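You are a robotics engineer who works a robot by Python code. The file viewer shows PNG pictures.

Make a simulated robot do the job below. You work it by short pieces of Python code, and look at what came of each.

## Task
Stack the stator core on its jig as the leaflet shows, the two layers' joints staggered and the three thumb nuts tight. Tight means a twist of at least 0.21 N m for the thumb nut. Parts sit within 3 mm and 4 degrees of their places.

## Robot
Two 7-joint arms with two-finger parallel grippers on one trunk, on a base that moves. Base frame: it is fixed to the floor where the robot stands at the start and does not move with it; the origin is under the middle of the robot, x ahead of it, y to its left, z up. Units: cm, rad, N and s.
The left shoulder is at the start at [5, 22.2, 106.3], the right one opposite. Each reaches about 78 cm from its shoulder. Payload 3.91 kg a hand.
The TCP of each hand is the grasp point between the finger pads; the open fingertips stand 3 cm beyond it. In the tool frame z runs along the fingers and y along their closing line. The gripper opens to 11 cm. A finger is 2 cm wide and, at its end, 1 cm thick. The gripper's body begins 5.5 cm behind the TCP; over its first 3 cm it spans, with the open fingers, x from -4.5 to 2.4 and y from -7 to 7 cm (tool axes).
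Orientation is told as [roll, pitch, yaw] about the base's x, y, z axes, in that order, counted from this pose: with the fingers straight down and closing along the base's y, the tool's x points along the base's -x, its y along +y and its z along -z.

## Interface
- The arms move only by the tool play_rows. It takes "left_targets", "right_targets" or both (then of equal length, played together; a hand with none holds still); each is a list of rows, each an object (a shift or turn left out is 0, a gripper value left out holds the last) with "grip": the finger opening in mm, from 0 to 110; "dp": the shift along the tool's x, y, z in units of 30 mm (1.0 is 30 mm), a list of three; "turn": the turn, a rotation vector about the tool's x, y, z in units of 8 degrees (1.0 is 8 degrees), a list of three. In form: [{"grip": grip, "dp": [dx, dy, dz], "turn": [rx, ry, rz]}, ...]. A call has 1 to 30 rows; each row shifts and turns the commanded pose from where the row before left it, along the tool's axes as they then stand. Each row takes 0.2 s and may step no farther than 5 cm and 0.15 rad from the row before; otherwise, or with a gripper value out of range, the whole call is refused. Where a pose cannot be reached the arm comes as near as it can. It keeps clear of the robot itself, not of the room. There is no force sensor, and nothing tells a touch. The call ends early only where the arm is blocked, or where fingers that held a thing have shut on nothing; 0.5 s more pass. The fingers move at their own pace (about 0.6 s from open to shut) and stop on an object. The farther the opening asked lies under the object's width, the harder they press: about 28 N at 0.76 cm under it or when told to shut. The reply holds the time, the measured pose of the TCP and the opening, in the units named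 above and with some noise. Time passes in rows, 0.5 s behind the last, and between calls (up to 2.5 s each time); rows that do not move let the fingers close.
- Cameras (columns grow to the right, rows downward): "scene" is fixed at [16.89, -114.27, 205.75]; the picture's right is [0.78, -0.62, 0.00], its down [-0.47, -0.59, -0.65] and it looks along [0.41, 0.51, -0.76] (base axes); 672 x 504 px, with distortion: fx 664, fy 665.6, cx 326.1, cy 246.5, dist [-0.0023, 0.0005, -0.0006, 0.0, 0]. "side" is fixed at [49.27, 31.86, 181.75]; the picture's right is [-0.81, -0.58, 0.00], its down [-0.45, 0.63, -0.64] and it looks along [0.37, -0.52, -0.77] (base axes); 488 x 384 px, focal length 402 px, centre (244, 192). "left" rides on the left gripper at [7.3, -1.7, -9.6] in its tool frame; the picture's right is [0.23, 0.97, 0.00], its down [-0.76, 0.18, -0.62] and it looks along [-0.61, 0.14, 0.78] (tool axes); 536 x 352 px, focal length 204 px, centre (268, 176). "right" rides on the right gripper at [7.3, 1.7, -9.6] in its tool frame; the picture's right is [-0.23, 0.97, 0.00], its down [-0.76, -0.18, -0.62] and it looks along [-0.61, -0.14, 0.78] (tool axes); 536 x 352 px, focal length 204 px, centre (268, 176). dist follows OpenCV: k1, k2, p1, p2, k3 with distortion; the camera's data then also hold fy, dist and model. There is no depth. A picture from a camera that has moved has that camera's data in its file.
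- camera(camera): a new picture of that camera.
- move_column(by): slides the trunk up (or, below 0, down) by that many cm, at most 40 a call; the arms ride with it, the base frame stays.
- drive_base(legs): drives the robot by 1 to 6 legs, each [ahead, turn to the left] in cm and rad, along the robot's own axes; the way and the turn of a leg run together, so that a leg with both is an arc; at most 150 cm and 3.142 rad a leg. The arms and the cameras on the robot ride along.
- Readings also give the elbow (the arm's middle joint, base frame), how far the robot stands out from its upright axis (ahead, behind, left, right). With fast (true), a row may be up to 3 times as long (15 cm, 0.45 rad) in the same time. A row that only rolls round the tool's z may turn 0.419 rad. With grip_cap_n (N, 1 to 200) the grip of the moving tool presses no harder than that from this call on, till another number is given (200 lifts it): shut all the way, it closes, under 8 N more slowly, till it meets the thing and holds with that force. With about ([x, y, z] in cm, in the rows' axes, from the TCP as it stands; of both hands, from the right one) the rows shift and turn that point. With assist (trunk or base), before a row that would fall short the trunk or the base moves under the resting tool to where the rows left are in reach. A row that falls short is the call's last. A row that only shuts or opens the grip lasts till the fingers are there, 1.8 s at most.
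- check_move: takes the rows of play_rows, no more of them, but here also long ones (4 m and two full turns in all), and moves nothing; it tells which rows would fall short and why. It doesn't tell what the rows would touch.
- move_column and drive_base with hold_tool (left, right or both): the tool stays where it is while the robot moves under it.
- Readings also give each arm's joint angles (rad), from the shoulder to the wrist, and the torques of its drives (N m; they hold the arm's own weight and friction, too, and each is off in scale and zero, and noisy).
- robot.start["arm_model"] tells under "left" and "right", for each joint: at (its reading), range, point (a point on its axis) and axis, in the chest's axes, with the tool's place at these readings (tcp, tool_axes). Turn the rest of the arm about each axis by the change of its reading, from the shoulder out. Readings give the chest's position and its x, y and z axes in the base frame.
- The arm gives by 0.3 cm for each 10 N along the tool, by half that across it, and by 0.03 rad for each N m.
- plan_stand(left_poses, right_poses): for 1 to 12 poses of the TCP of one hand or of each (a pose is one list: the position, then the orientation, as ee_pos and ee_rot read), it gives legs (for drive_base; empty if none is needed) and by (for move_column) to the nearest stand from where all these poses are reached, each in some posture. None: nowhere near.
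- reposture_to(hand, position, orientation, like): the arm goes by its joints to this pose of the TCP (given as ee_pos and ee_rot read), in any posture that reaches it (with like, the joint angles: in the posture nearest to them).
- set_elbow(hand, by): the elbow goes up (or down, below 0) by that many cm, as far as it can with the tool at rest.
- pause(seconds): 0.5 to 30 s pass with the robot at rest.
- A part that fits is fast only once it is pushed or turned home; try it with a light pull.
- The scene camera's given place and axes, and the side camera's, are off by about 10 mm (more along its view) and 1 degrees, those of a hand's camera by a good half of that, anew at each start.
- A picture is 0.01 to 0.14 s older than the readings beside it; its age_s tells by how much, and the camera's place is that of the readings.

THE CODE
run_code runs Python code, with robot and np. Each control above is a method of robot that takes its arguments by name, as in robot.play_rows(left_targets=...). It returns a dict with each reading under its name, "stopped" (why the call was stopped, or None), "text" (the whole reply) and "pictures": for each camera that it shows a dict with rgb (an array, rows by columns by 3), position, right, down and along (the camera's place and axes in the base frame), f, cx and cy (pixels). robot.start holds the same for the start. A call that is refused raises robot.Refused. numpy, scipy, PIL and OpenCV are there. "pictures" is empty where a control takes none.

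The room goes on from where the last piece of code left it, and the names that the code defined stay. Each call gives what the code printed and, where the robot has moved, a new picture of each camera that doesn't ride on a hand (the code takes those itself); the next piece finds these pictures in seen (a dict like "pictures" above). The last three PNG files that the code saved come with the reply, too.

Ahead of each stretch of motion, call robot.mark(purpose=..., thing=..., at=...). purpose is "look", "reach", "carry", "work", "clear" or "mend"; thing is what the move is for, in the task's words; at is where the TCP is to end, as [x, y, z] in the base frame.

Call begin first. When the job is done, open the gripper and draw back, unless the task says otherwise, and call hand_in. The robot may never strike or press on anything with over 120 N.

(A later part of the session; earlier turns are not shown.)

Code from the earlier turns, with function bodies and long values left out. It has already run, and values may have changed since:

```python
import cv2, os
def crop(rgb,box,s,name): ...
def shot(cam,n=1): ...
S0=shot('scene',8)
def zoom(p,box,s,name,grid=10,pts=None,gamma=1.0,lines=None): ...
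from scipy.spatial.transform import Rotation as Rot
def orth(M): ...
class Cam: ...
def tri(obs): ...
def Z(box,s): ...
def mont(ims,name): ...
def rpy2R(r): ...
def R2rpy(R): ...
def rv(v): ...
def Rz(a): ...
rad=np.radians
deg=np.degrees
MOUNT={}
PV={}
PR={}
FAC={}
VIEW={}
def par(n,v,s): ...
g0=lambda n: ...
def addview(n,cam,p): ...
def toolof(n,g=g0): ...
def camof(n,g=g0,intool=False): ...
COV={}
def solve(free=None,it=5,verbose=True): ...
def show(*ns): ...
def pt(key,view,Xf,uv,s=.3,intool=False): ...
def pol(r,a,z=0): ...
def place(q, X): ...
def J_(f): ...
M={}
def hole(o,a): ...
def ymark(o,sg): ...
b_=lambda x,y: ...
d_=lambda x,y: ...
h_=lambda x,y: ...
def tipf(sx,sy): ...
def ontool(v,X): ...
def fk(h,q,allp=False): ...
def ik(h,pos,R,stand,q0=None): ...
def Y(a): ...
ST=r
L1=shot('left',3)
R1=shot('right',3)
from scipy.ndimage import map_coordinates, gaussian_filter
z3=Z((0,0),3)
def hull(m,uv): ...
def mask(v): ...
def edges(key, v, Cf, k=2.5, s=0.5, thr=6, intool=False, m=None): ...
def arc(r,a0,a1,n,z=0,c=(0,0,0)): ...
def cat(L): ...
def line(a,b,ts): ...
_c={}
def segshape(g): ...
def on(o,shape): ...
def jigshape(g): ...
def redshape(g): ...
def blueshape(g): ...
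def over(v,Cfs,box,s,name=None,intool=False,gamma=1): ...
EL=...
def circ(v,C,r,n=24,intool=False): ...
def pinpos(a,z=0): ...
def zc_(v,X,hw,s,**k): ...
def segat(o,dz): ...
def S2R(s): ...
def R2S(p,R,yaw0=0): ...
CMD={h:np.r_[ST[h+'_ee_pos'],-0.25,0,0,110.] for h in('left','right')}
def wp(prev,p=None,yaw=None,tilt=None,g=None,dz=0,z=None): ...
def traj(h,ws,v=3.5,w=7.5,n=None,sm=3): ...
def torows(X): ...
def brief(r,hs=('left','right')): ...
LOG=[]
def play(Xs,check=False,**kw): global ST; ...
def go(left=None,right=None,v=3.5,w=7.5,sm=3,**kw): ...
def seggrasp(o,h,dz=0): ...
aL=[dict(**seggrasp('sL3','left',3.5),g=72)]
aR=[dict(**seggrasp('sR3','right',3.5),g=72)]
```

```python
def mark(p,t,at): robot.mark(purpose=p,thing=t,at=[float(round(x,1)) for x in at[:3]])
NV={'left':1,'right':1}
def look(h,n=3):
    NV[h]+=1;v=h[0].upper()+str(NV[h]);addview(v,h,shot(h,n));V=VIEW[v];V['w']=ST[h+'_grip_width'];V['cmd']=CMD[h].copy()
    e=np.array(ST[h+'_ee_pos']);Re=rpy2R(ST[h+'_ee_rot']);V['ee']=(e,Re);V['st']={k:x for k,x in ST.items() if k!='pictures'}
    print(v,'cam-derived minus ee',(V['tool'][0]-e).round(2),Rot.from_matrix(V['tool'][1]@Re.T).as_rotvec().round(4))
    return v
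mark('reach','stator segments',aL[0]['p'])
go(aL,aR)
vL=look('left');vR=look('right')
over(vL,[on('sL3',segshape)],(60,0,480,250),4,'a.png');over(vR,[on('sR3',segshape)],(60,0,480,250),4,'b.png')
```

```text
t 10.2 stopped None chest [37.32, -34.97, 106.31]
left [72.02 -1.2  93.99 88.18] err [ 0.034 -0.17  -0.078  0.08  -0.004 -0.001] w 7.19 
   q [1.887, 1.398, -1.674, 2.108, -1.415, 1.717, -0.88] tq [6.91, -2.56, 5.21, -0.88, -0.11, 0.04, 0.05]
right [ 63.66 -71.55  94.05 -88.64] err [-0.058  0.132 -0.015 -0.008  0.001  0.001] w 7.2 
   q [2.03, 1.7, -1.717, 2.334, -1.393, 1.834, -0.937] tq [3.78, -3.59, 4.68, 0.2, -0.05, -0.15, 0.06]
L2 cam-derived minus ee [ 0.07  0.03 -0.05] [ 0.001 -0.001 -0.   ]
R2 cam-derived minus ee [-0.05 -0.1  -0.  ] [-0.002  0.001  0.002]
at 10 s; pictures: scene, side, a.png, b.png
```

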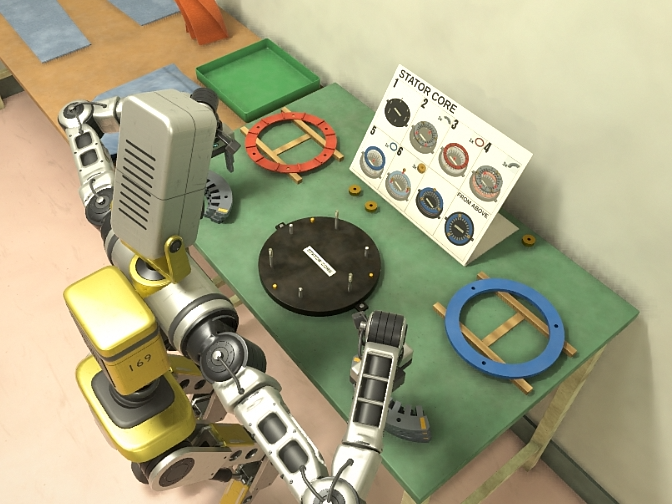

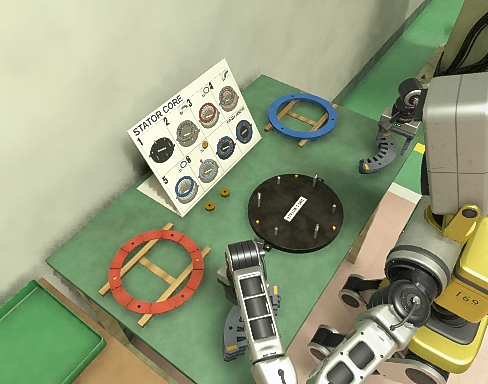

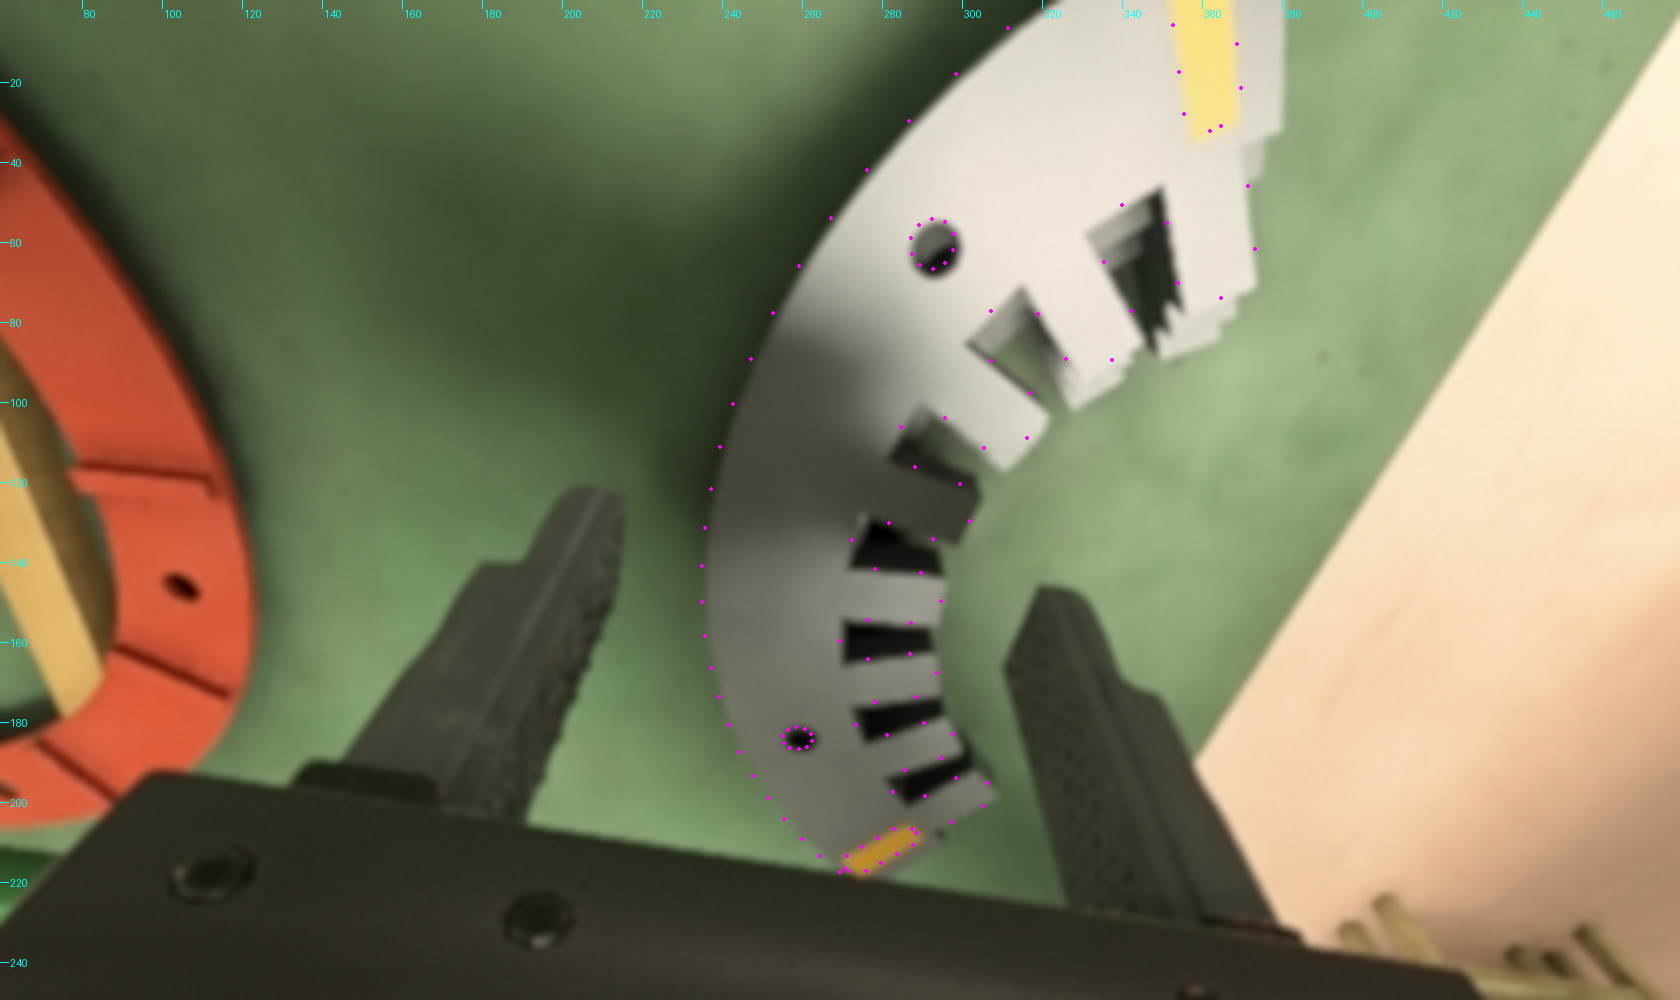

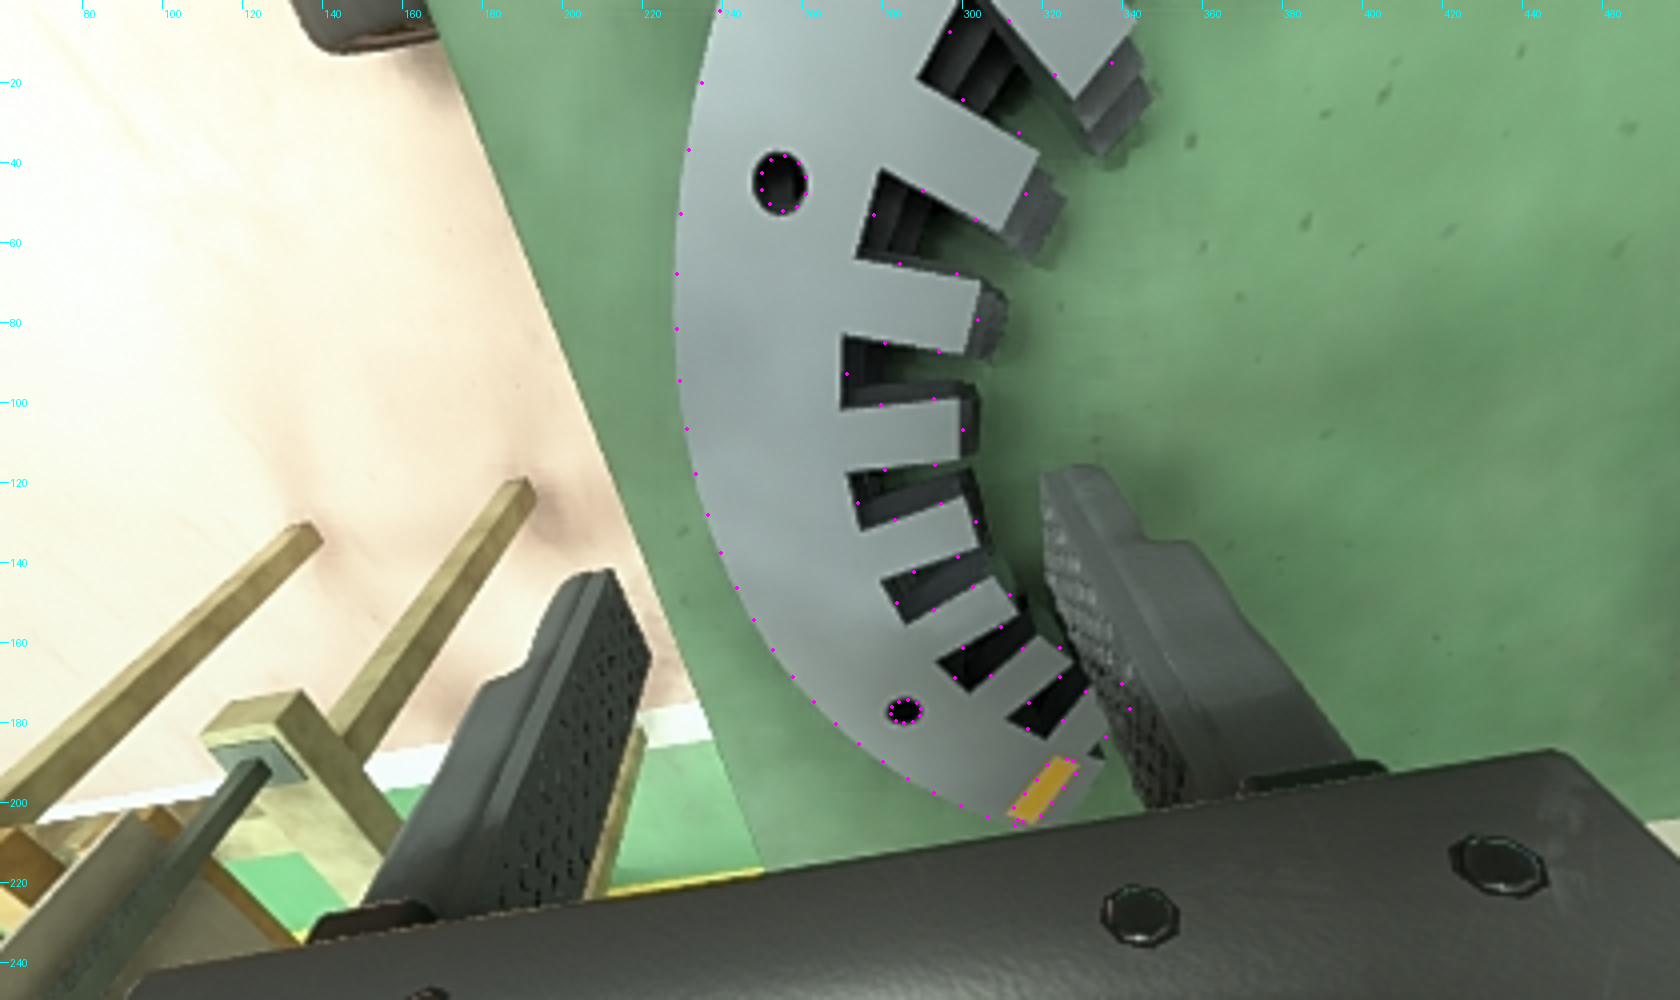

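```python
def fuse(v):
    V=VIEW[v];e,Re=V['ee'];t,R=V['tool']
    par('v_'+v,np.r_[(e-t)/2,Rot.from_matrix(Re@R.T).as_rotvec()/2],[.045]*3+[.0013]*3)
_look=look
def look(h,n=3):
    v=_look(h,n);fuse(v);return v
fuse('L2');fuse('R2')
for k in (3,1.5):
    print(edges('L2sL3e','L2',on('sL3',segshape),k),edges('R2sR3e','R2',on('sR3',segshape),k),edges('L2rede','L2',on('red',redshape),k));solve(it=2)
show('left','right','jig','Rb','hj','sL3','sR3','red','blue','seg','ym','ymd','tip','v_R1','v_L1','v_R2','v_L2')
def teeth(o,dz):
    def f(g):
        P=np.vstack([np.array([[7.4,s*.61,dz] for s in (1,0,-1)])@Rz(rad(a)).T for a in np.arange(-52.5,53,15)]+[pol(9.5,np.arange(-45,46,15),dz)]);return place(g(o),P),None
    return f
over('R2',[teeth('sR3',z) for z in (0,-1.2,-2.4,-3.6)],(240,0,360,125),10,'a.png',gamma=.6)
def tips(w): return lambda g:(np.array([[a*.975,b*(w/2+.02),3] for a in(1,-1) for b in (1,-1)]),None)
mont([over('R2',[tips(7.2)],(195,105,345,185),6,intool=True),over('L2',[tips(7.2)],(195,105,345,185),6,intool=True)],'b.png')
```

```text
100 93 46
cost 335.0 n 2034 step 0.0284
97 92 43
cost 309.1 n 2027 step 0.007
left [0.1171, 0.1329, -0.1811, 0.0043, -0.0019, -0.0004] +- [0.028, 0.041, 0.064, 0.002, 0.001, 0.001]
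right [-0.0218, 0.2661, 0.2943, -0.0027, 0.0011, 0.0059] +- [0.028, 0.043, 0.062, 0.002, 0.001, 0.001]
jig [77.4819, -36.0666, 86.7887, -1.579] +- [0.033, 0.031, 0.078, 0.001]
Rb [11.0016] +- [0.008]
hj [5.9682, 2.853, 0.798, 12.5944, 15.2316, -0.9815] +- [0.072, 0.041, 0.039, 0.026, 0.05, 0.102]
sL3 [61.9551, -0.6835, 88.4818, -0.0321] +- [0.039, 0.039, 0.073, 0.001]
sR3 [73.6395, -71.3819, 88.4771, 3.1666] +- [0.042, 0.044, 0.074, 0.001]
red [97.8085, 2.2991, 86.5609, -1.2312] +- [0.052, 0.05, 0.083, 0.001]
blue [97.1773, -74.7423, 87.2456, 1.3877] +- [0.059, 0.052, 0.089, 0.002]
seg [12.5087, 9.5308, 7.3775, 0.6169, 0.3897] +- [0.013, 0.014, 0.013, 0.005, 0.006]
ym [11.071, 54.0087] +- [0.017, 0.051]
ymd [1.2009, 0.4054] +- [0.016, 0.008]
tip [0.9777, 5.5543, 2.9755] +- [0.012, 0.019, 0.048]
v_R1 [0.0241, 0.0883, 0.0303, 0.0003, 0.0005, 0.0007] +- [0.046, 0.043, 0.046, 0.001, 0.001, 0.001]
v_L1 [-0.1564, -0.0355, -0.073, -0.0, 0.0008, -0.0003] +- [0.042, 0.038, 0.037, 0.001, 0.001, 0.001]
v_R2 [0.0284, 0.0274, 0.006, 0.001, -0.0003, -0.0012] +- [0.04, 0.038, 0.035, 0.001, 0.001, 0.001]
v_L2 [-0.0026, -0.0259, 0.0405, -0.0004, 0.0006, -0.0004] +- [0.038, 0.036, 0.034, 0.001, 0.001, 0.001]
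at 10 s; pictures: a.png, b.png
```

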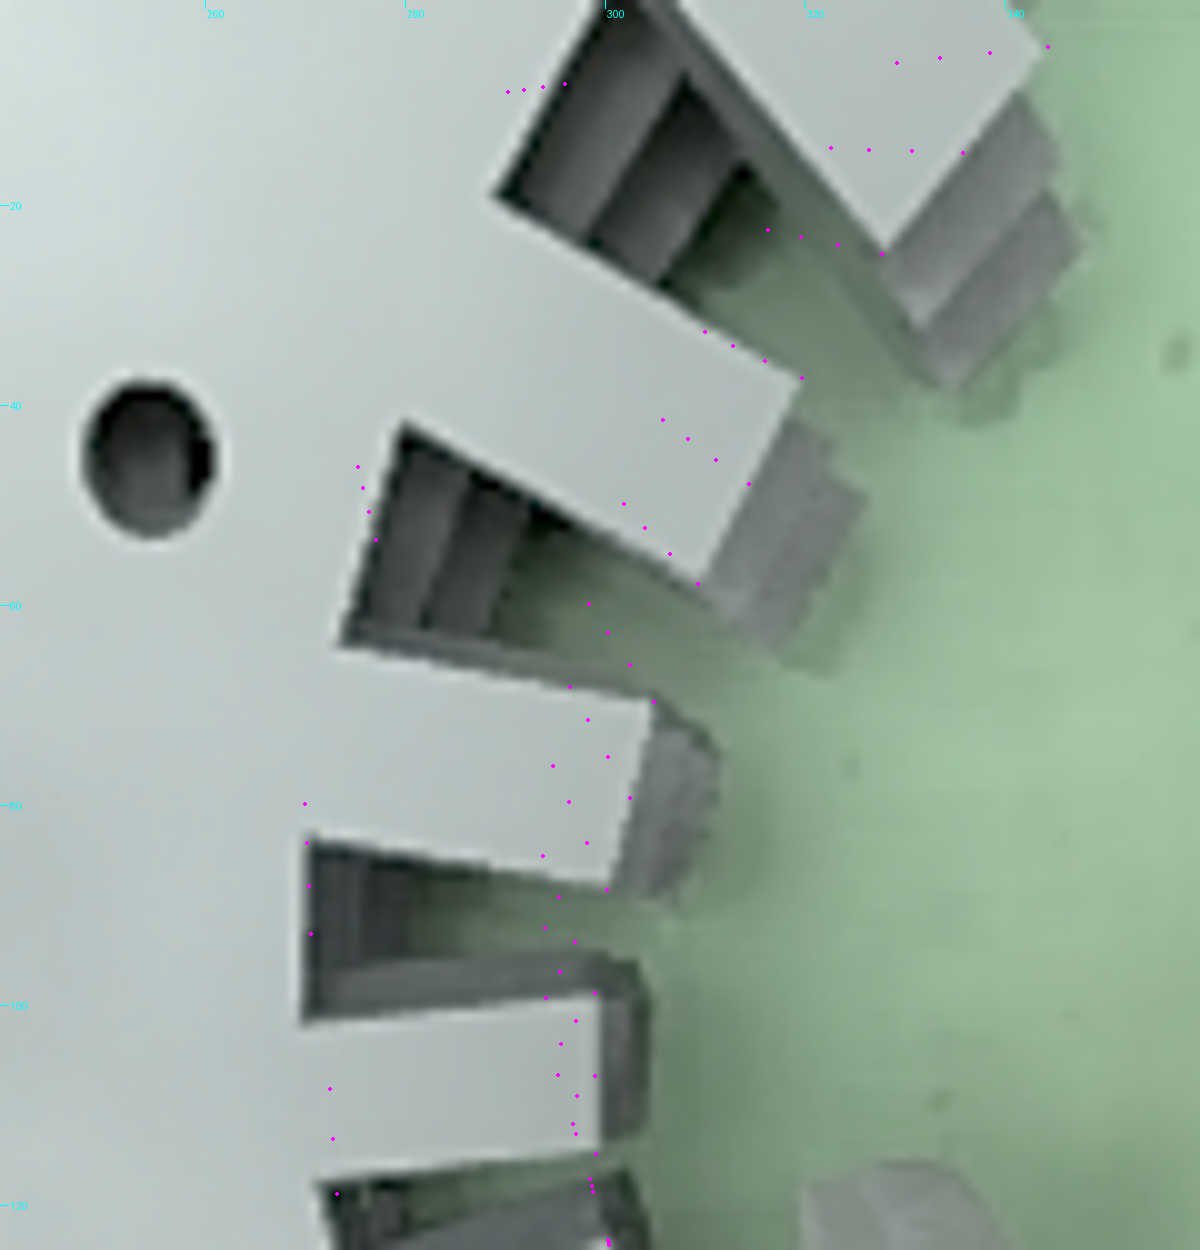

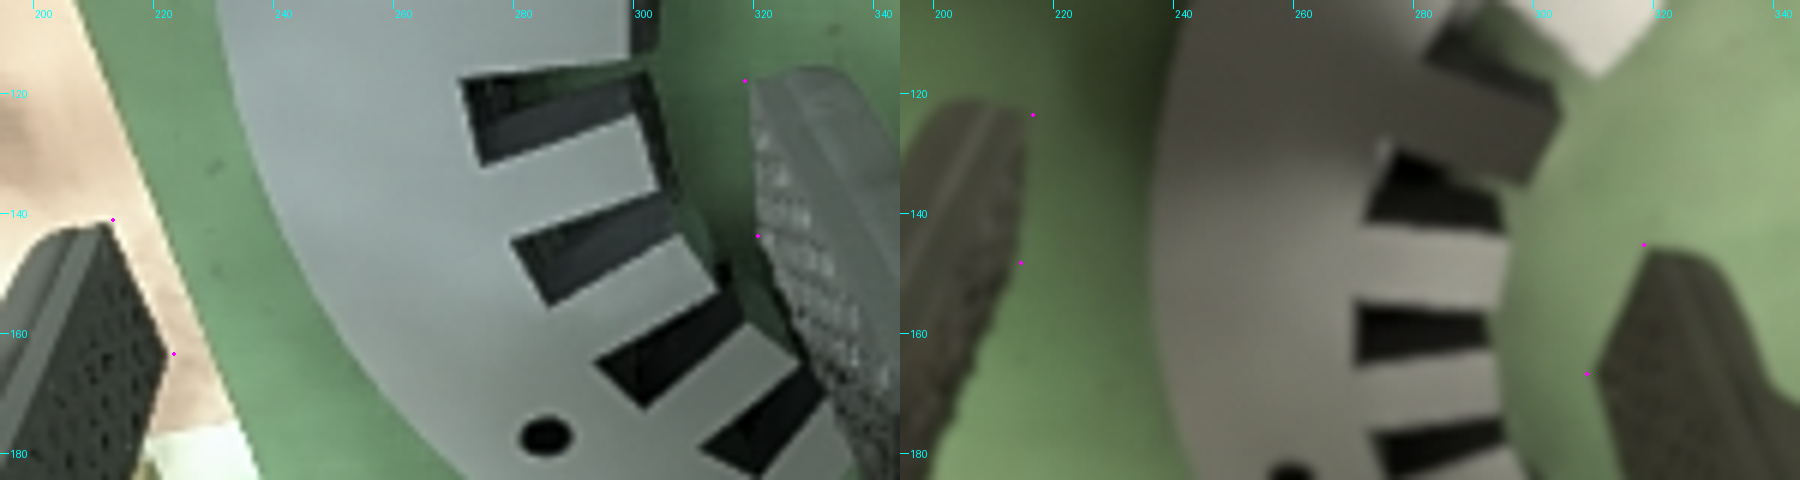

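```python
PR['tip']=(np.array([1,5.55,3.]),np.array([.05,.1,.05]))
q_=Z((195,105),6)
for v,L in (('R2',[(1,-1,q_(108,221)),(-1,-1,q_(169,356)),(1,1,q_(749,80))]),('L2',[(1,-1,q_(1029-900,113)),(1,1,q_(1649-900,246)),(-1,1,q_(1593-900,373))])):
    for sx,sy,uv in L: pt(v+'tip%d%d'%(sx,sy),v,(lambda g,sx=sx,sy=sy:(g('tip')-[0,1.9,0])*np.array([sx,sy,1])),uv,.4,True)
solve(it=2);show('left','right','tip','jig','sL3','sR3')
# take up the start offset of the commanded pose
for h,v in(('left','L2'),('right','R2')):
    s=R2S(*toolof(v),CMD[h][3]);print(h,s-CMD[h][:6]);CMD[h][:3]+=.8*(s-CMD[h][:6])[:3]
a=seggrasp('sL3','left',.05)
mark('reach','stator segment',a['p'])
go([a],v=1.5,sm=2)
v=look('left');print(edges(v+'sL3e',v,on('sL3',segshape),2.5));solve(['v_'+v],it=3);print(R2S(*toolof(v),90),PV['sL3'])
over(v,[on('sL3',segshape)],(60,0,480,250),3,'a.png')
```

```text
cost 307.5 n 2039 step 0.0056
left [0.1132, 0.1498, -0.263, 0.004, -0.002, -0.0003] +- [0.026, 0.04, 0.066, 0.002, 0.001, 0.001]
right [-0.0198, 0.2724, 0.2145, -0.0033, 0.0013, 0.0059] +- [0.025, 0.042, 0.064, 0.002, 0.001, 0.001]
tip [0.9811, 5.5945, 2.9822] +- [0.009, 0.019, 0.048]
jig [77.4738, -36.0623, 86.8762, -1.579] +- [0.033, 0.031, 0.08, 0.001]
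sL3 [61.955, -0.6942, 88.5642, -0.0321] +- [0.039, 0.038, 0.075, 0.001]
sR3 [73.6357, -71.358, 88.5603, 3.1666] +- [0.041, 0.044, 0.076, 0.001]
left [ 0.087 -0.15  -0.087  0.044 -0.003 -0.001]
right [-0.092  0.042 -0.008  0.04   0.     0.002]
t 11.4 stopped None chest [37.32, -34.97, 106.31]
left [71.89 -0.92 90.6  88.12] err [-0.01   0.094 -0.114 -0.039 -0.003 -0.002] w 7.19 
   q [1.812, 1.422, -1.71, 2.133, -1.487, 1.632, -0.888] tq [7.26, -1.95, 5.39, -0.5, 0.06, 0.11, 0.15]
L3 cam-derived minus ee [ 0.04 -0.04  0.17] [ 0.     0.001 -0.001]
77
cost 23.1 n 77 step 0.0044
[71.886 -1.017 90.629 88.063 -0.003 -0.002] [61.955 -0.694 88.564 -0.032]
at 11 s; pictures: scene, side, a.png
```

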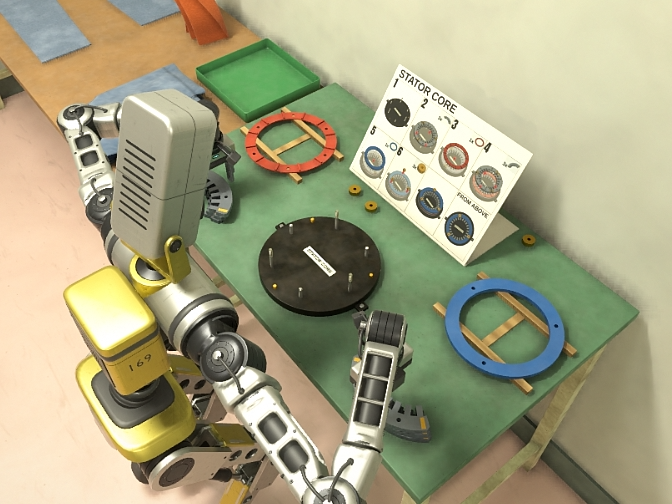

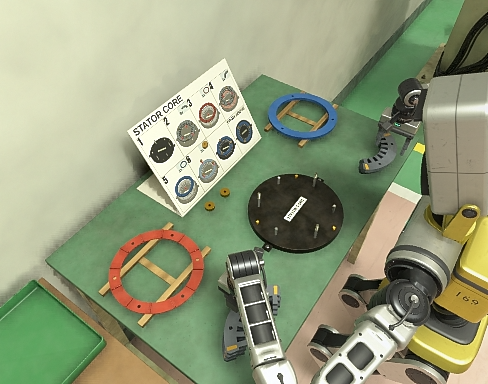

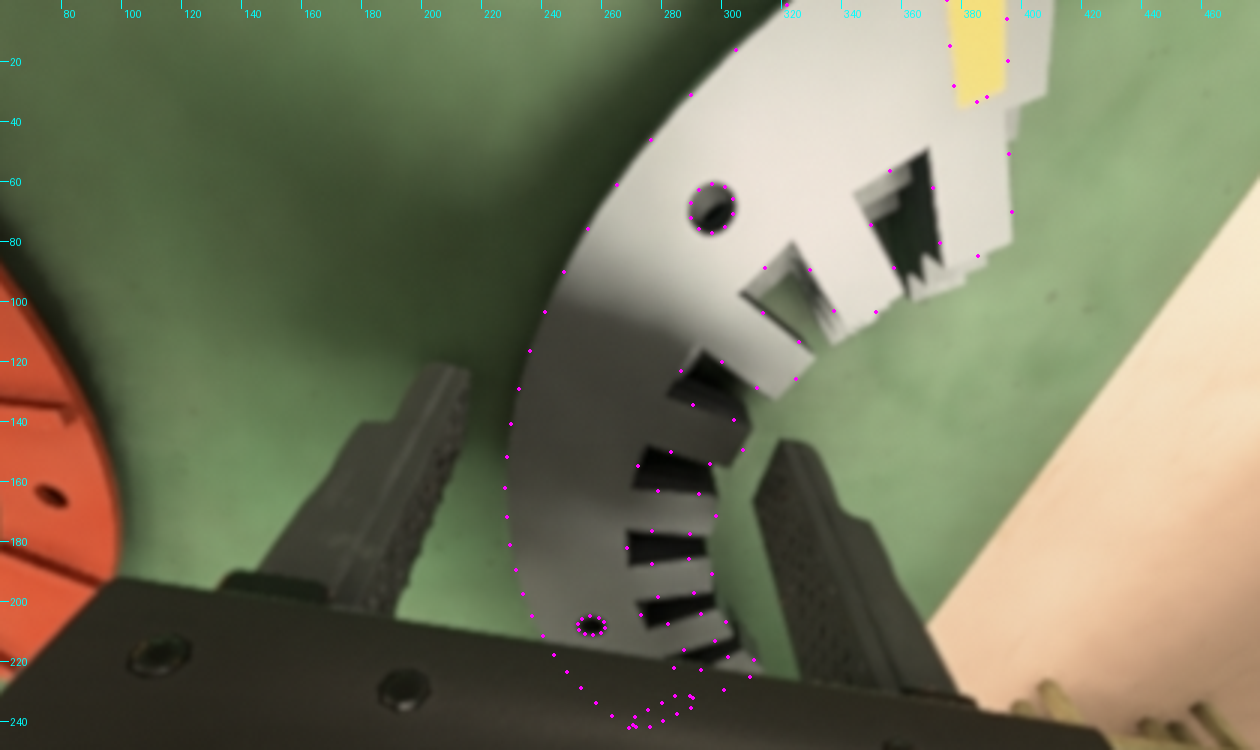

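```python
def grip(h,g,**kw):
    global ST
    ST=robot.play_rows(**{h+'_targets':[dict(grip=float(g))]},**kw);CMD[h][6]=g;brief(ST,[h]);return ST[h+'_grip_width']
def qR(q): return Rz(q[3])@(rv([q[4],q[5],0]) if len(q)>4 else np.eye(3))
FL=np.diag([1.,-1,-1])
def inhand(o): # pose of the part in the tool's frame
    q=PV['h_'+o];return FL@q[:3],FL@qR(q)
def sethand(o,v):
    t,R=toolof(v);q=PV[o];p=FL@R.T@(q[:3]-t);Rr=FL@R.T@qR(q);par('h_'+o,np.r_[p,np.arctan2(Rr[1,0],Rr[0,0]),0,0],[1,1,1,.1,.03,.03])
def onh(o,shape): return lambda g:tuple(place(g('h_'+o),X)@FL for X in shape(g))
def toolfor(o,ang,ztop,h,level=True):
    p,Rr=inhand(o);Ro=Rz(PV['jig'][3]+rad(ang));Rt=Ro@Rr.T;t=PV['jig'][:3]+[0,0,ztop]-Rt@p
    s=R2S(t,Rt,90 if h=='left' else -90);return dict(p=s[:3],yaw=s[3],tilt=s[4:6])
def fithand(o,v,shape=segshape,ks=(4,2.5,1.5)):
    for k in ks:
        n=edges(v+o+'h',v,onh(o,shape),k,intool=True);solve(['h_'+o],it=3,verbose=False)
    r=FAC[v+o+'h'](g0);print('in hand',o,PV['h_'+o].round(3),COV['h_'+o].round(3),'n',n,'med res px',np.median(np.abs(r)).round(2)/2)
sethand('sL3','L3');print(PV['h_sL3'])
w=grip('left',0)
if 4.6<w<5.4:
    a=toolfor('sL3',90,8.2,'left');mark('carry','stator segment',toolfor('sL3',90,1.2,'left')['p'])
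    c=CMD['left'];go([dict(dz=4),dict(p=[c[0]+4,c[1]-10,98.2]),dict(p=a['p']+[-1,2,1],yaw=a['yaw']),a],v=3)
    v=look('left');fithand('sL3',v)
    over(v,[onh('sL3',segshape)],(0,0,536,260),3,'a.png',intool=True)
```

```text
[ 0.006 -9.94  -2.048  1.572  0.     0.   ]
t 12.7 stopped None chest [37.32, -34.97, 106.31]
left [71.87 -0.94 90.62 88.06] err [-0.03   0.074 -0.094 -0.096 -0.003  0.   ] w 5.15 
   q [1.812, 1.421, -1.71, 2.133, -1.485, 1.634, -0.888] tq [6.8, -1.52, 5.09, -0.23, -0.05, -0.01, 0.09]
t 17.2 stopped None chest [37.39, -34.92, 106.43]
left [ 87.52 -36.17  97.16  89.15] err [ 0.107 -0.015  0.035 -0.28   0.003 -0.003] w 5.15 
   q [1.845, 0.082, -1.672, 1.124, -1.295, 1.62, -0.545] tq [18.48, 2.48, 7.22, -1.65, 0.1, 0.13, 0.09]
L4 cam-derived minus ee [ 0.13 -0.09  0.04] [-0.002  0.003  0.001]
in hand sL3 [-0.007 -9.899 -2.128  1.574  0.003 -0.006] [0.017 0.01  0.074 0.002 0.004 0.01 ] n 66 med res px 0.365
at 17 s; pictures: scene, side, a.png
```

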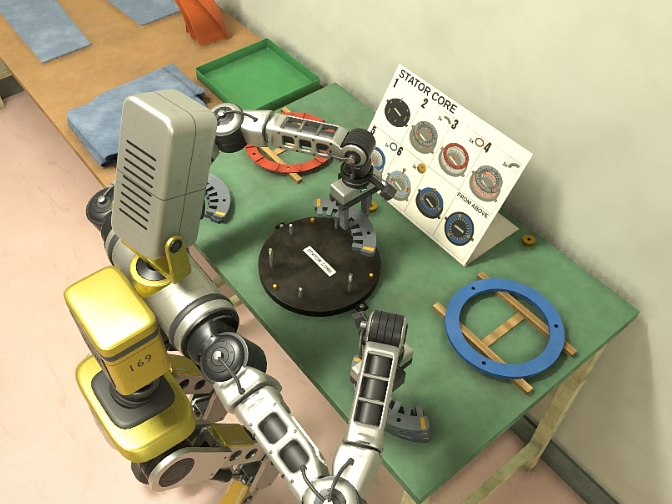

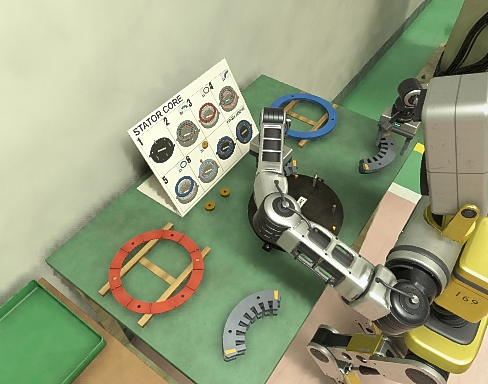

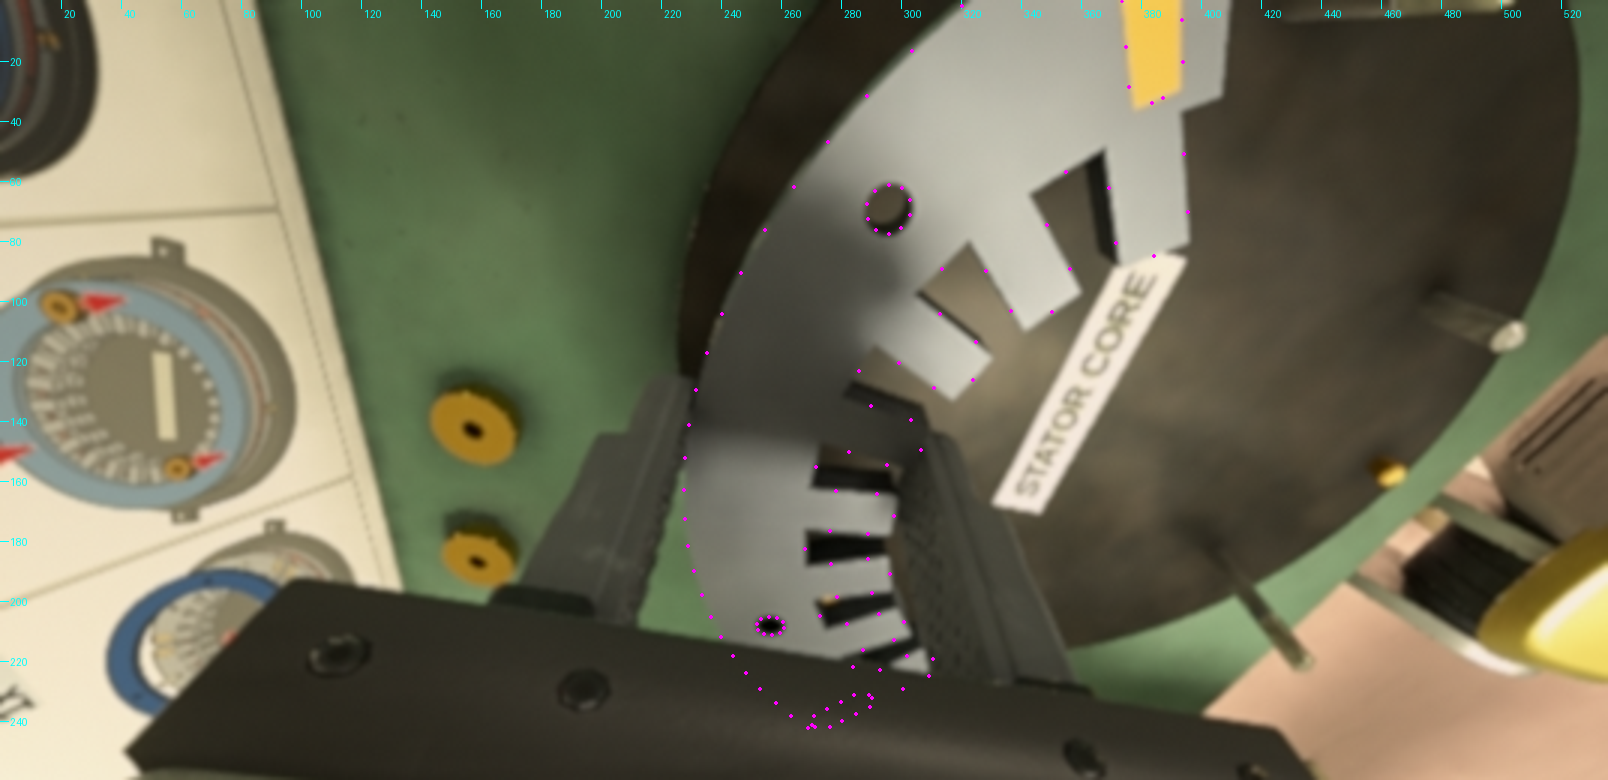

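```python
GAM=2.2
def edges(key,v,Cf,k=2.5,s=.5,thr=6,intool=False,m=None):
    c=camof(v,intool=intool);P,Q=Cf(g0);u=c.proj(P);t=c.proj(Q)-u;t/=np.linalg.norm(t,axis=1,keepdims=True);n=np.c_[-t[:,1],t[:,0]]
    V=VIEW[v];im=(V['p']['rgb']/255.)**GAM;Hh,Ww=im.shape[:2]
    if m is None: m=mask(v) if intool else mask(v)|V.get('hm',0)
    ok=(u[:,0]>3)&(u[:,0]<Ww-4)&(u[:,1]>3)&(u[:,1]<Hh-4)&(((P-c.pos)@c.R[:,2])>1)
    ui=np.clip(np.round(u),0,[Ww-1,Hh-1]).astype(int);ok&=m[ui[:,1],ui[:,0]]==0
    o=np.arange(-k-.6,k+.61,.1);S=u[:,None]+o[None,:,None]*n[:,None]
    pr=np.stack([map_coordinates(gaussian_filter(im[...,j],.5),[S[...,1],S[...,0]],order=3,mode='nearest') for j in range(3)],-1)
    gl=np.linalg.norm(pr[:,12:]-pr[:,:-12],axis=-1);pg=255*np.clip(pr,1e-5,2)**(1/GAM)
    gr=np.linalg.norm(pg[:,12:]-pg[:,:-12],axis=-1)/1.2/1.73;oo=o[6:-6]
    loc=np.zeros_like(gr,bool);loc[:,1:-1]=(gl[:,1:-1]>=gl[:,2:])&(gl[:,1:-1]>=gl[:,:-2])
    sc=gr*loc*np.exp(-.5*(oo/(k*.7))**2);j=sc.argmax(1);ok&=(gr[np.arange(len(j)),j]>thr)&(sc.max(1)>0)
    tg=(u+oo[j][:,None]*n)[ok];nn=n[ok]
    f=lambda g:((camof(v,g,intool).proj(Cf(g)[0][ok])-tg)*nn).sum(1)/s
    f.rob=1.0;f.tg=tg;FAC[key]=f;return int(ok.sum())
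for GAM in (1,1.6,2.2): fithand('sL3','L4',ks=(2,2))
EL+=[('L2','sL3',segshape),('L3','sL3',segshape),('R2','sR3',segshape),('L2','red',redshape)]
for GAM in (1,2.2):
    [edges(v+o+'e',v,on(o,sh),1.6) for v,o,sh in EL];solve(it=2)
    print(GAM,{v+o:float(np.median(np.abs(FAC[v+o+'e'](g0))).round(2)) for v,o,sh in EL});show('seg','ymd','redd','blued','jr','lab')
```

```text
in hand sL3 [-0.002 -9.897 -2.126  1.575  0.002 -0.006] [0.017 0.01  0.074 0.002 0.004 0.01 ] n 68 med res px 0.355
in hand sL3 [-0.01  -9.895 -2.1    1.574  0.003 -0.002] [0.016 0.009 0.069 0.002 0.004 0.009] n 68 med res px 0.27
in hand sL3 [-0.014 -9.892 -2.105  1.575  0.002 -0.002] [0.017 0.01  0.07  0.002 0.004 0.01 ] n 68 med res px 0.275
cost 354.8 n 2182 step 0.0034
1 {'S0jig': 0.21, 'D0jig': 0.21, 'L1jig': 0.39, 'R1jig': 0.3, 'S0sR3': 0.16, 'D0sL3': 0.17, 'S0sL3': 0.19, 'L1sL3': 0.67, 'R0sL3': 0.25, 'R0sR3': 0.21, 'S0red': 0.23, 'D0red': 0.22, 'L1red': 0.42, 'S0blue': 0.2, 'D0blue': 0.19, 'R1blue': 0.21, 'L2sL3': 0.41, 'L3sL3': 0.4, 'R2sR3': 0.33, 'L2red': 0.36}
seg [12.5057, 9.5352, 7.3778, 0.6113, 0.4007] +- [0.012, 0.011, 0.011, 0.004, 0.004]
ymd [1.1942, 0.394] +- [0.014, 0.007]
redd [12.5396, 9.5437, 0.3577] +- [0.016, 0.016, 0.011]
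blued [12.5171, 9.573, 0.3909] +- [0.017, 0.016, 0.015]
jr [14.1459] +- [0.014]
lab [5.1275, 1.0879] +- [0.02, 0.014]
cost 296.6 n 2184 step 0.0151
2.2 {'S0jig': 0.29, 'D0jig': 0.28, 'L1jig': 0.33, 'R1jig': 0.34, 'S0sR3': 0.2, 'D0sL3': 0.18, 'S0sL3': 0.2, 'L1sL3': 0.23, 'R0sL3': 0.19, 'R0sR3': 0.16, 'S0red': 0.37, 'D0red': 0.22, 'L1red': 0.34, 'S0blue': 0.15, 'D0blue': 0.25, 'R1blue': 0.16, 'L2sL3': 0.19, 'L3sL3': 0.16, 'R2sR3': 0.23, 'L2red': 0.22}
seg [12.4994, 9.5603, 7.3897, 0.5906, 0.4268] +- [0.011, 0.011, 0.01, 0.003, 0.004]
ymd [1.1785, 0.3892] +- [0.012, 0.006]
redd [12.5057, 9.5773, 0.3958] +- [0.017, 0.015, 0.011]
blued [12.4861, 9.6011, 0.4225] +- [0.017, 0.016, 0.015]
jr [14.153] +- [0.015]
lab [5.0888, 1.0375] +- [0.021, 0.013]
at 17 s; pictures: none, as the robot has not moved
```

```python
def segmask(v,o,th=1.2,inh=True,r0=7.3,a=60):
    c=camof(v,intool=inh);m=np.zeros(VIEW[v]['p']['rgb'].shape[:2],np.uint8)
    for b in np.arange(-a,a,10):
        X=np.vstack([pol(r,[b,b+10],z) for r in (r0,12.6) for z in (0,-th)]);X=place(PV['h_'+o],X)@FL if inh else place(PV[o],X)
        if ((X-c.pos)@c.R[:,2]).min()>.5: hull(m,np.clip(c.proj(X),-3000,3000))
    return cv2.dilate(m,np.ones((7,7),np.uint8))
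def pinshape(v,z0=0,which=range(0,360,60)):
    cp=camof(v).pos;dirs={}
    for a in which:
        d=Rz(-PV['jig'][3])@(pinpos(a)-cp);dirs[a]=deg(np.arctan2(d[1],d[0]))
    def f(g):
        L=[]
        for a in which:
            hh=g('hj')[0 if a%120==0 else 1];C=pol(g('Rb')[0],a);d=dirs[a]
            L.append(arc(g('pr')[0],d-70,d+70,5,hh,C))
            if hh-z0>.8:
                for s in(90,-90): e=C+pol(g('pr')[0],d+s);L.append(line(e+[0,0,z0],e+[0,0,hh],np.linspace(.3,.95,5 if a%120==0 else 3)))
        return cat(L)
    return f
par('pr',.4,.02)
def nutshape(n): return lambda g:cat([arc(g('nutd')[0],0,337.5,16,0,g(n)),arc(g('nutd')[1],0,315,8,0,g(n))])
def fitjig(v,z0=0,ks=(3,1.6),nuts=('nutA','nutB'),more=(),which=range(0,360,60)):
    for k in ks:
        n=[edges(v+'jige',v,on('jig',jigshape),k,thr=4),edges(v+'pine',v,on('jig',pinshape(v,z0,which)),min(k,2),s=.7,thr=5)]+[edges(v+x+'e',v,nutshape(x),min(k,2)) for x in nuts]+[edges(v+o+'e',v,on(o,sh),k) for o,sh in more]
        if 'v_'+v in PV: solve(['v_'+v],it=2,verbose=False)
    print(v,n)
def rel(o,v,ang,holes=(-30,30)):
    t,R=toolof(v);p,Rr=inhand(o)
    for a in holes: print('hole',a,'minus pin',(t+R@(p+Rr@pol(11,a))-pinpos(ang+a)).round(3))
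    print('tilt',(R@Rr)[:,2].round(4),'true-cmd',(R2S(t,R,CMD[VIEW[v]['cam']][3])-VIEW[v]['cmd'][:6]).round(3))
PV['nutd'][:]=[1.5,.4]
VIEW['L4']['hm']=segmask('L4','sL3')
for v in ('L4','L1','R1'): fitjig(v)
solve(it=3);fitjig('L4',ks=(1.5,));solve(it=2)
show('left','right','jig','hj','pr','nutd','nutA','h_sL3','v_L4');rel('sL3','L4',90)
over('L4',[on('jig',jigshape),on('jig',pinshape('L4')),nutshape('nutA'),nutshape('nutB')],(130,0,536,240),4,'a.png',gamma=.7)
```

```text
L4 [46, 28, 6, 24]
L1 [61, 29, 24, 24]
R1 [32, 32, 24, 14]
cost 328.5 n 2440 step 0.0012
L4 [46, 27, 6, 24]
cost 328.5 n 2439 step 0.0004
left [0.1034, 0.1616, -0.2625, 0.0049, -0.0012, -0.0005] +- [0.021, 0.036, 0.06, 0.001, 0.001, 0.001]
right [-0.0222, 0.2763, 0.1885, -0.0033, 0.0015, 0.0059] +- [0.024, 0.041, 0.058, 0.002, 0.001, 0.001]
jig [77.484, -36.0334, 86.9309, -1.579] +- [0.025, 0.026, 0.071, 0.001]
hj [5.9705, 2.8276, 0.7745, 12.5912, 15.2237, -1.0028] +- [0.036, 0.029, 0.039, 0.025, 0.05, 0.101]
pr [0.3868] +- [0.008]
nutd [1.4935, 0.3948] +- [0.011, 0.015]
nutA [99.5021, -22.7039, 86.5154] +- [0.043, 0.043, 0.079]
h_sL3 [-0.0119, -9.9045, -2.1132, 1.5741, 0.0009, -0.0039] +- [0.032, 0.017, 0.091, 0.002, 0.004, 0.009]
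v_L4 [-0.0962, 0.0414, -0.0667, 0.0008, -0.0008, 0.0003] +- [0.03, 0.031, 0.03, 0.001, 0.001, 0.001]
hole -30 minus pin [ 0.155 -0.058  8.108]
hole 30 minus pin [ 0.182 -0.059  8.141]
tilt [-0.005 -0.003  1.   ] true-cmd [ 0.14  -0.068  0.007 -0.232  0.002 -0.001]
at 17 s; pictures: a.png
```

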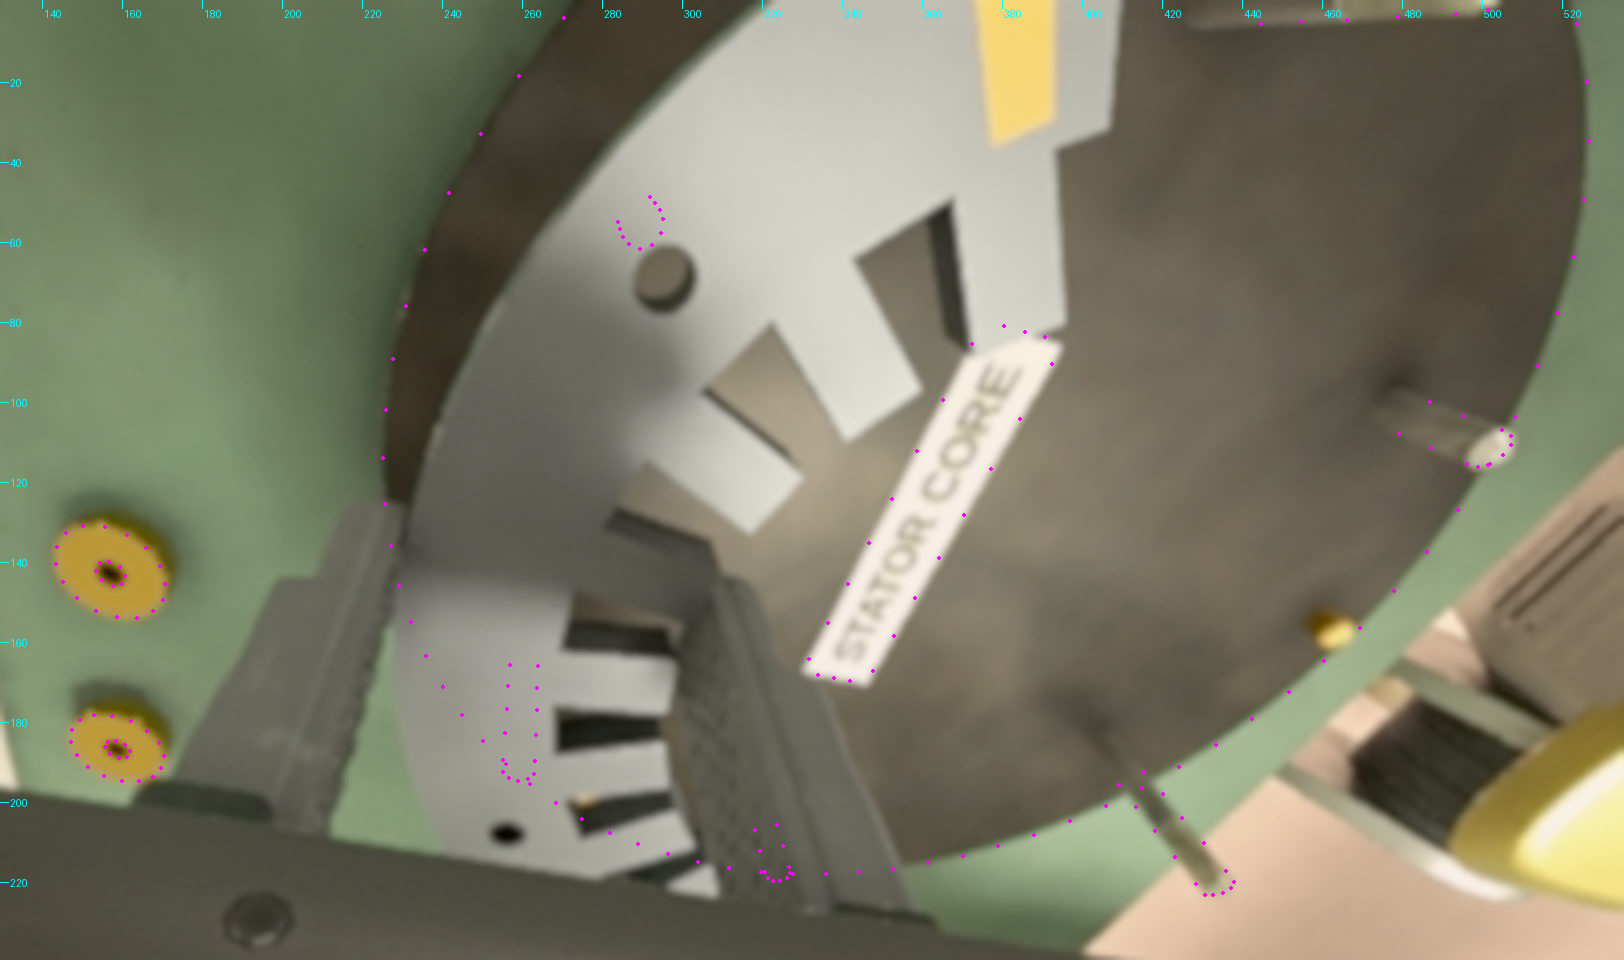

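```python
BIAS={}
def setbias(v):
    h=VIEW[v]['cam'];BIAS[h]=R2S(*toolof(v),VIEW[v]['cmd'][3])-VIEW[v]['cmd'][:6]
def cmdfor(o,ang,z,h,lev=0.):
    # lev: how much of the part's tilt is taken out by the hand
    p,Rr=inhand(o);Ro=Rz(PV['jig'][3]+rad(ang));b=BIAS[h]
    s=R2S(np.zeros(3),Ro@Rr.T,CMD[h][3]);cur=CMD[h][4:6]+b[4:6];s[4:6]=cur+lev*(s[4:6]-cur);Rt=S2R(s)
    ref=np.array([9.526,0,-.6]) if o[0]=='s' else np.array([0,0,-.2])
    s[:3]=PV['jig'][:3]+[0,0,z]+Ro@ref-Rt@(p+Rr@ref);s-=b
    return dict(p=s[:3],yaw=s[3],tilt=s[4:6])
def check(o,h,ang,z0=0,more=(),name='a.png',nuts=('nutA','nutB')):
    v=look(h)
    for k in [k for k in FAC if k.endswith(o+'h')]: del FAC[k]
    fithand(o,v);VIEW[v]['hm']=segmask(v,o)
    for x in PLACED: VIEW[v]['hm']=VIEW[v]['hm']|segmask(v,x,inh=False)
    fitjig(v,z0,more=more,nuts=nuts);rel(o,v,ang);setbias(v)
    c=camof(v);zoom(VIEW[v]['p'],(0,0,536,250),3,name,pts=np.vstack([camof(v,intool=True).proj(onh(o,segshape)(g0)[0]),c.proj(on('jig',jigshape)(g0)[0]),c.proj(on('jig',pinshape(v,z0))(g0)[0])]),grid=20,gamma=.8)
    return v
PLACED=[]
setbias('L4')
go([cmdfor('sL3',90,7.7,'left'),cmdfor('sL3',90,6.5,'left')],v=.4,sm=1)
v=check('sL3','left',90)
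```

```text
t 18.5 stopped None chest [37.39, -34.92, 106.43]
left [ 87.27 -36.05  95.49  89.61] err [ 0.028  0.047 -0.01   0.037  0.003 -0.004] w 5.15 
   q [1.822, 0.098, -1.684, 1.164, -1.312, 1.588, -0.518] tq [17.6, 2.75, 6.69, -1.7, 0.07, 0.27, 0.13]
L5 cam-derived minus ee [ 0.   -0.04  0.19] [ 0.001 -0.001  0.001]
in hand sL3 [-0.012 -9.907 -2.116  1.574  0.001 -0.004] [0.015 0.008 0.065 0.002 0.003 0.009] n 69 med res px 0.11
L5 [38, 22, 4, 24]
hole -30 minus pin [-0.024  0.036  6.53 ]
hole 30 minus pin [-0.083  0.036  6.575]
tilt [-0.008 -0.004  1.   ] true-cmd [ 0.086 -0.032  0.064  0.06   0.003 -0.004]
at 18 s; pictures: scene, side, a.png
```

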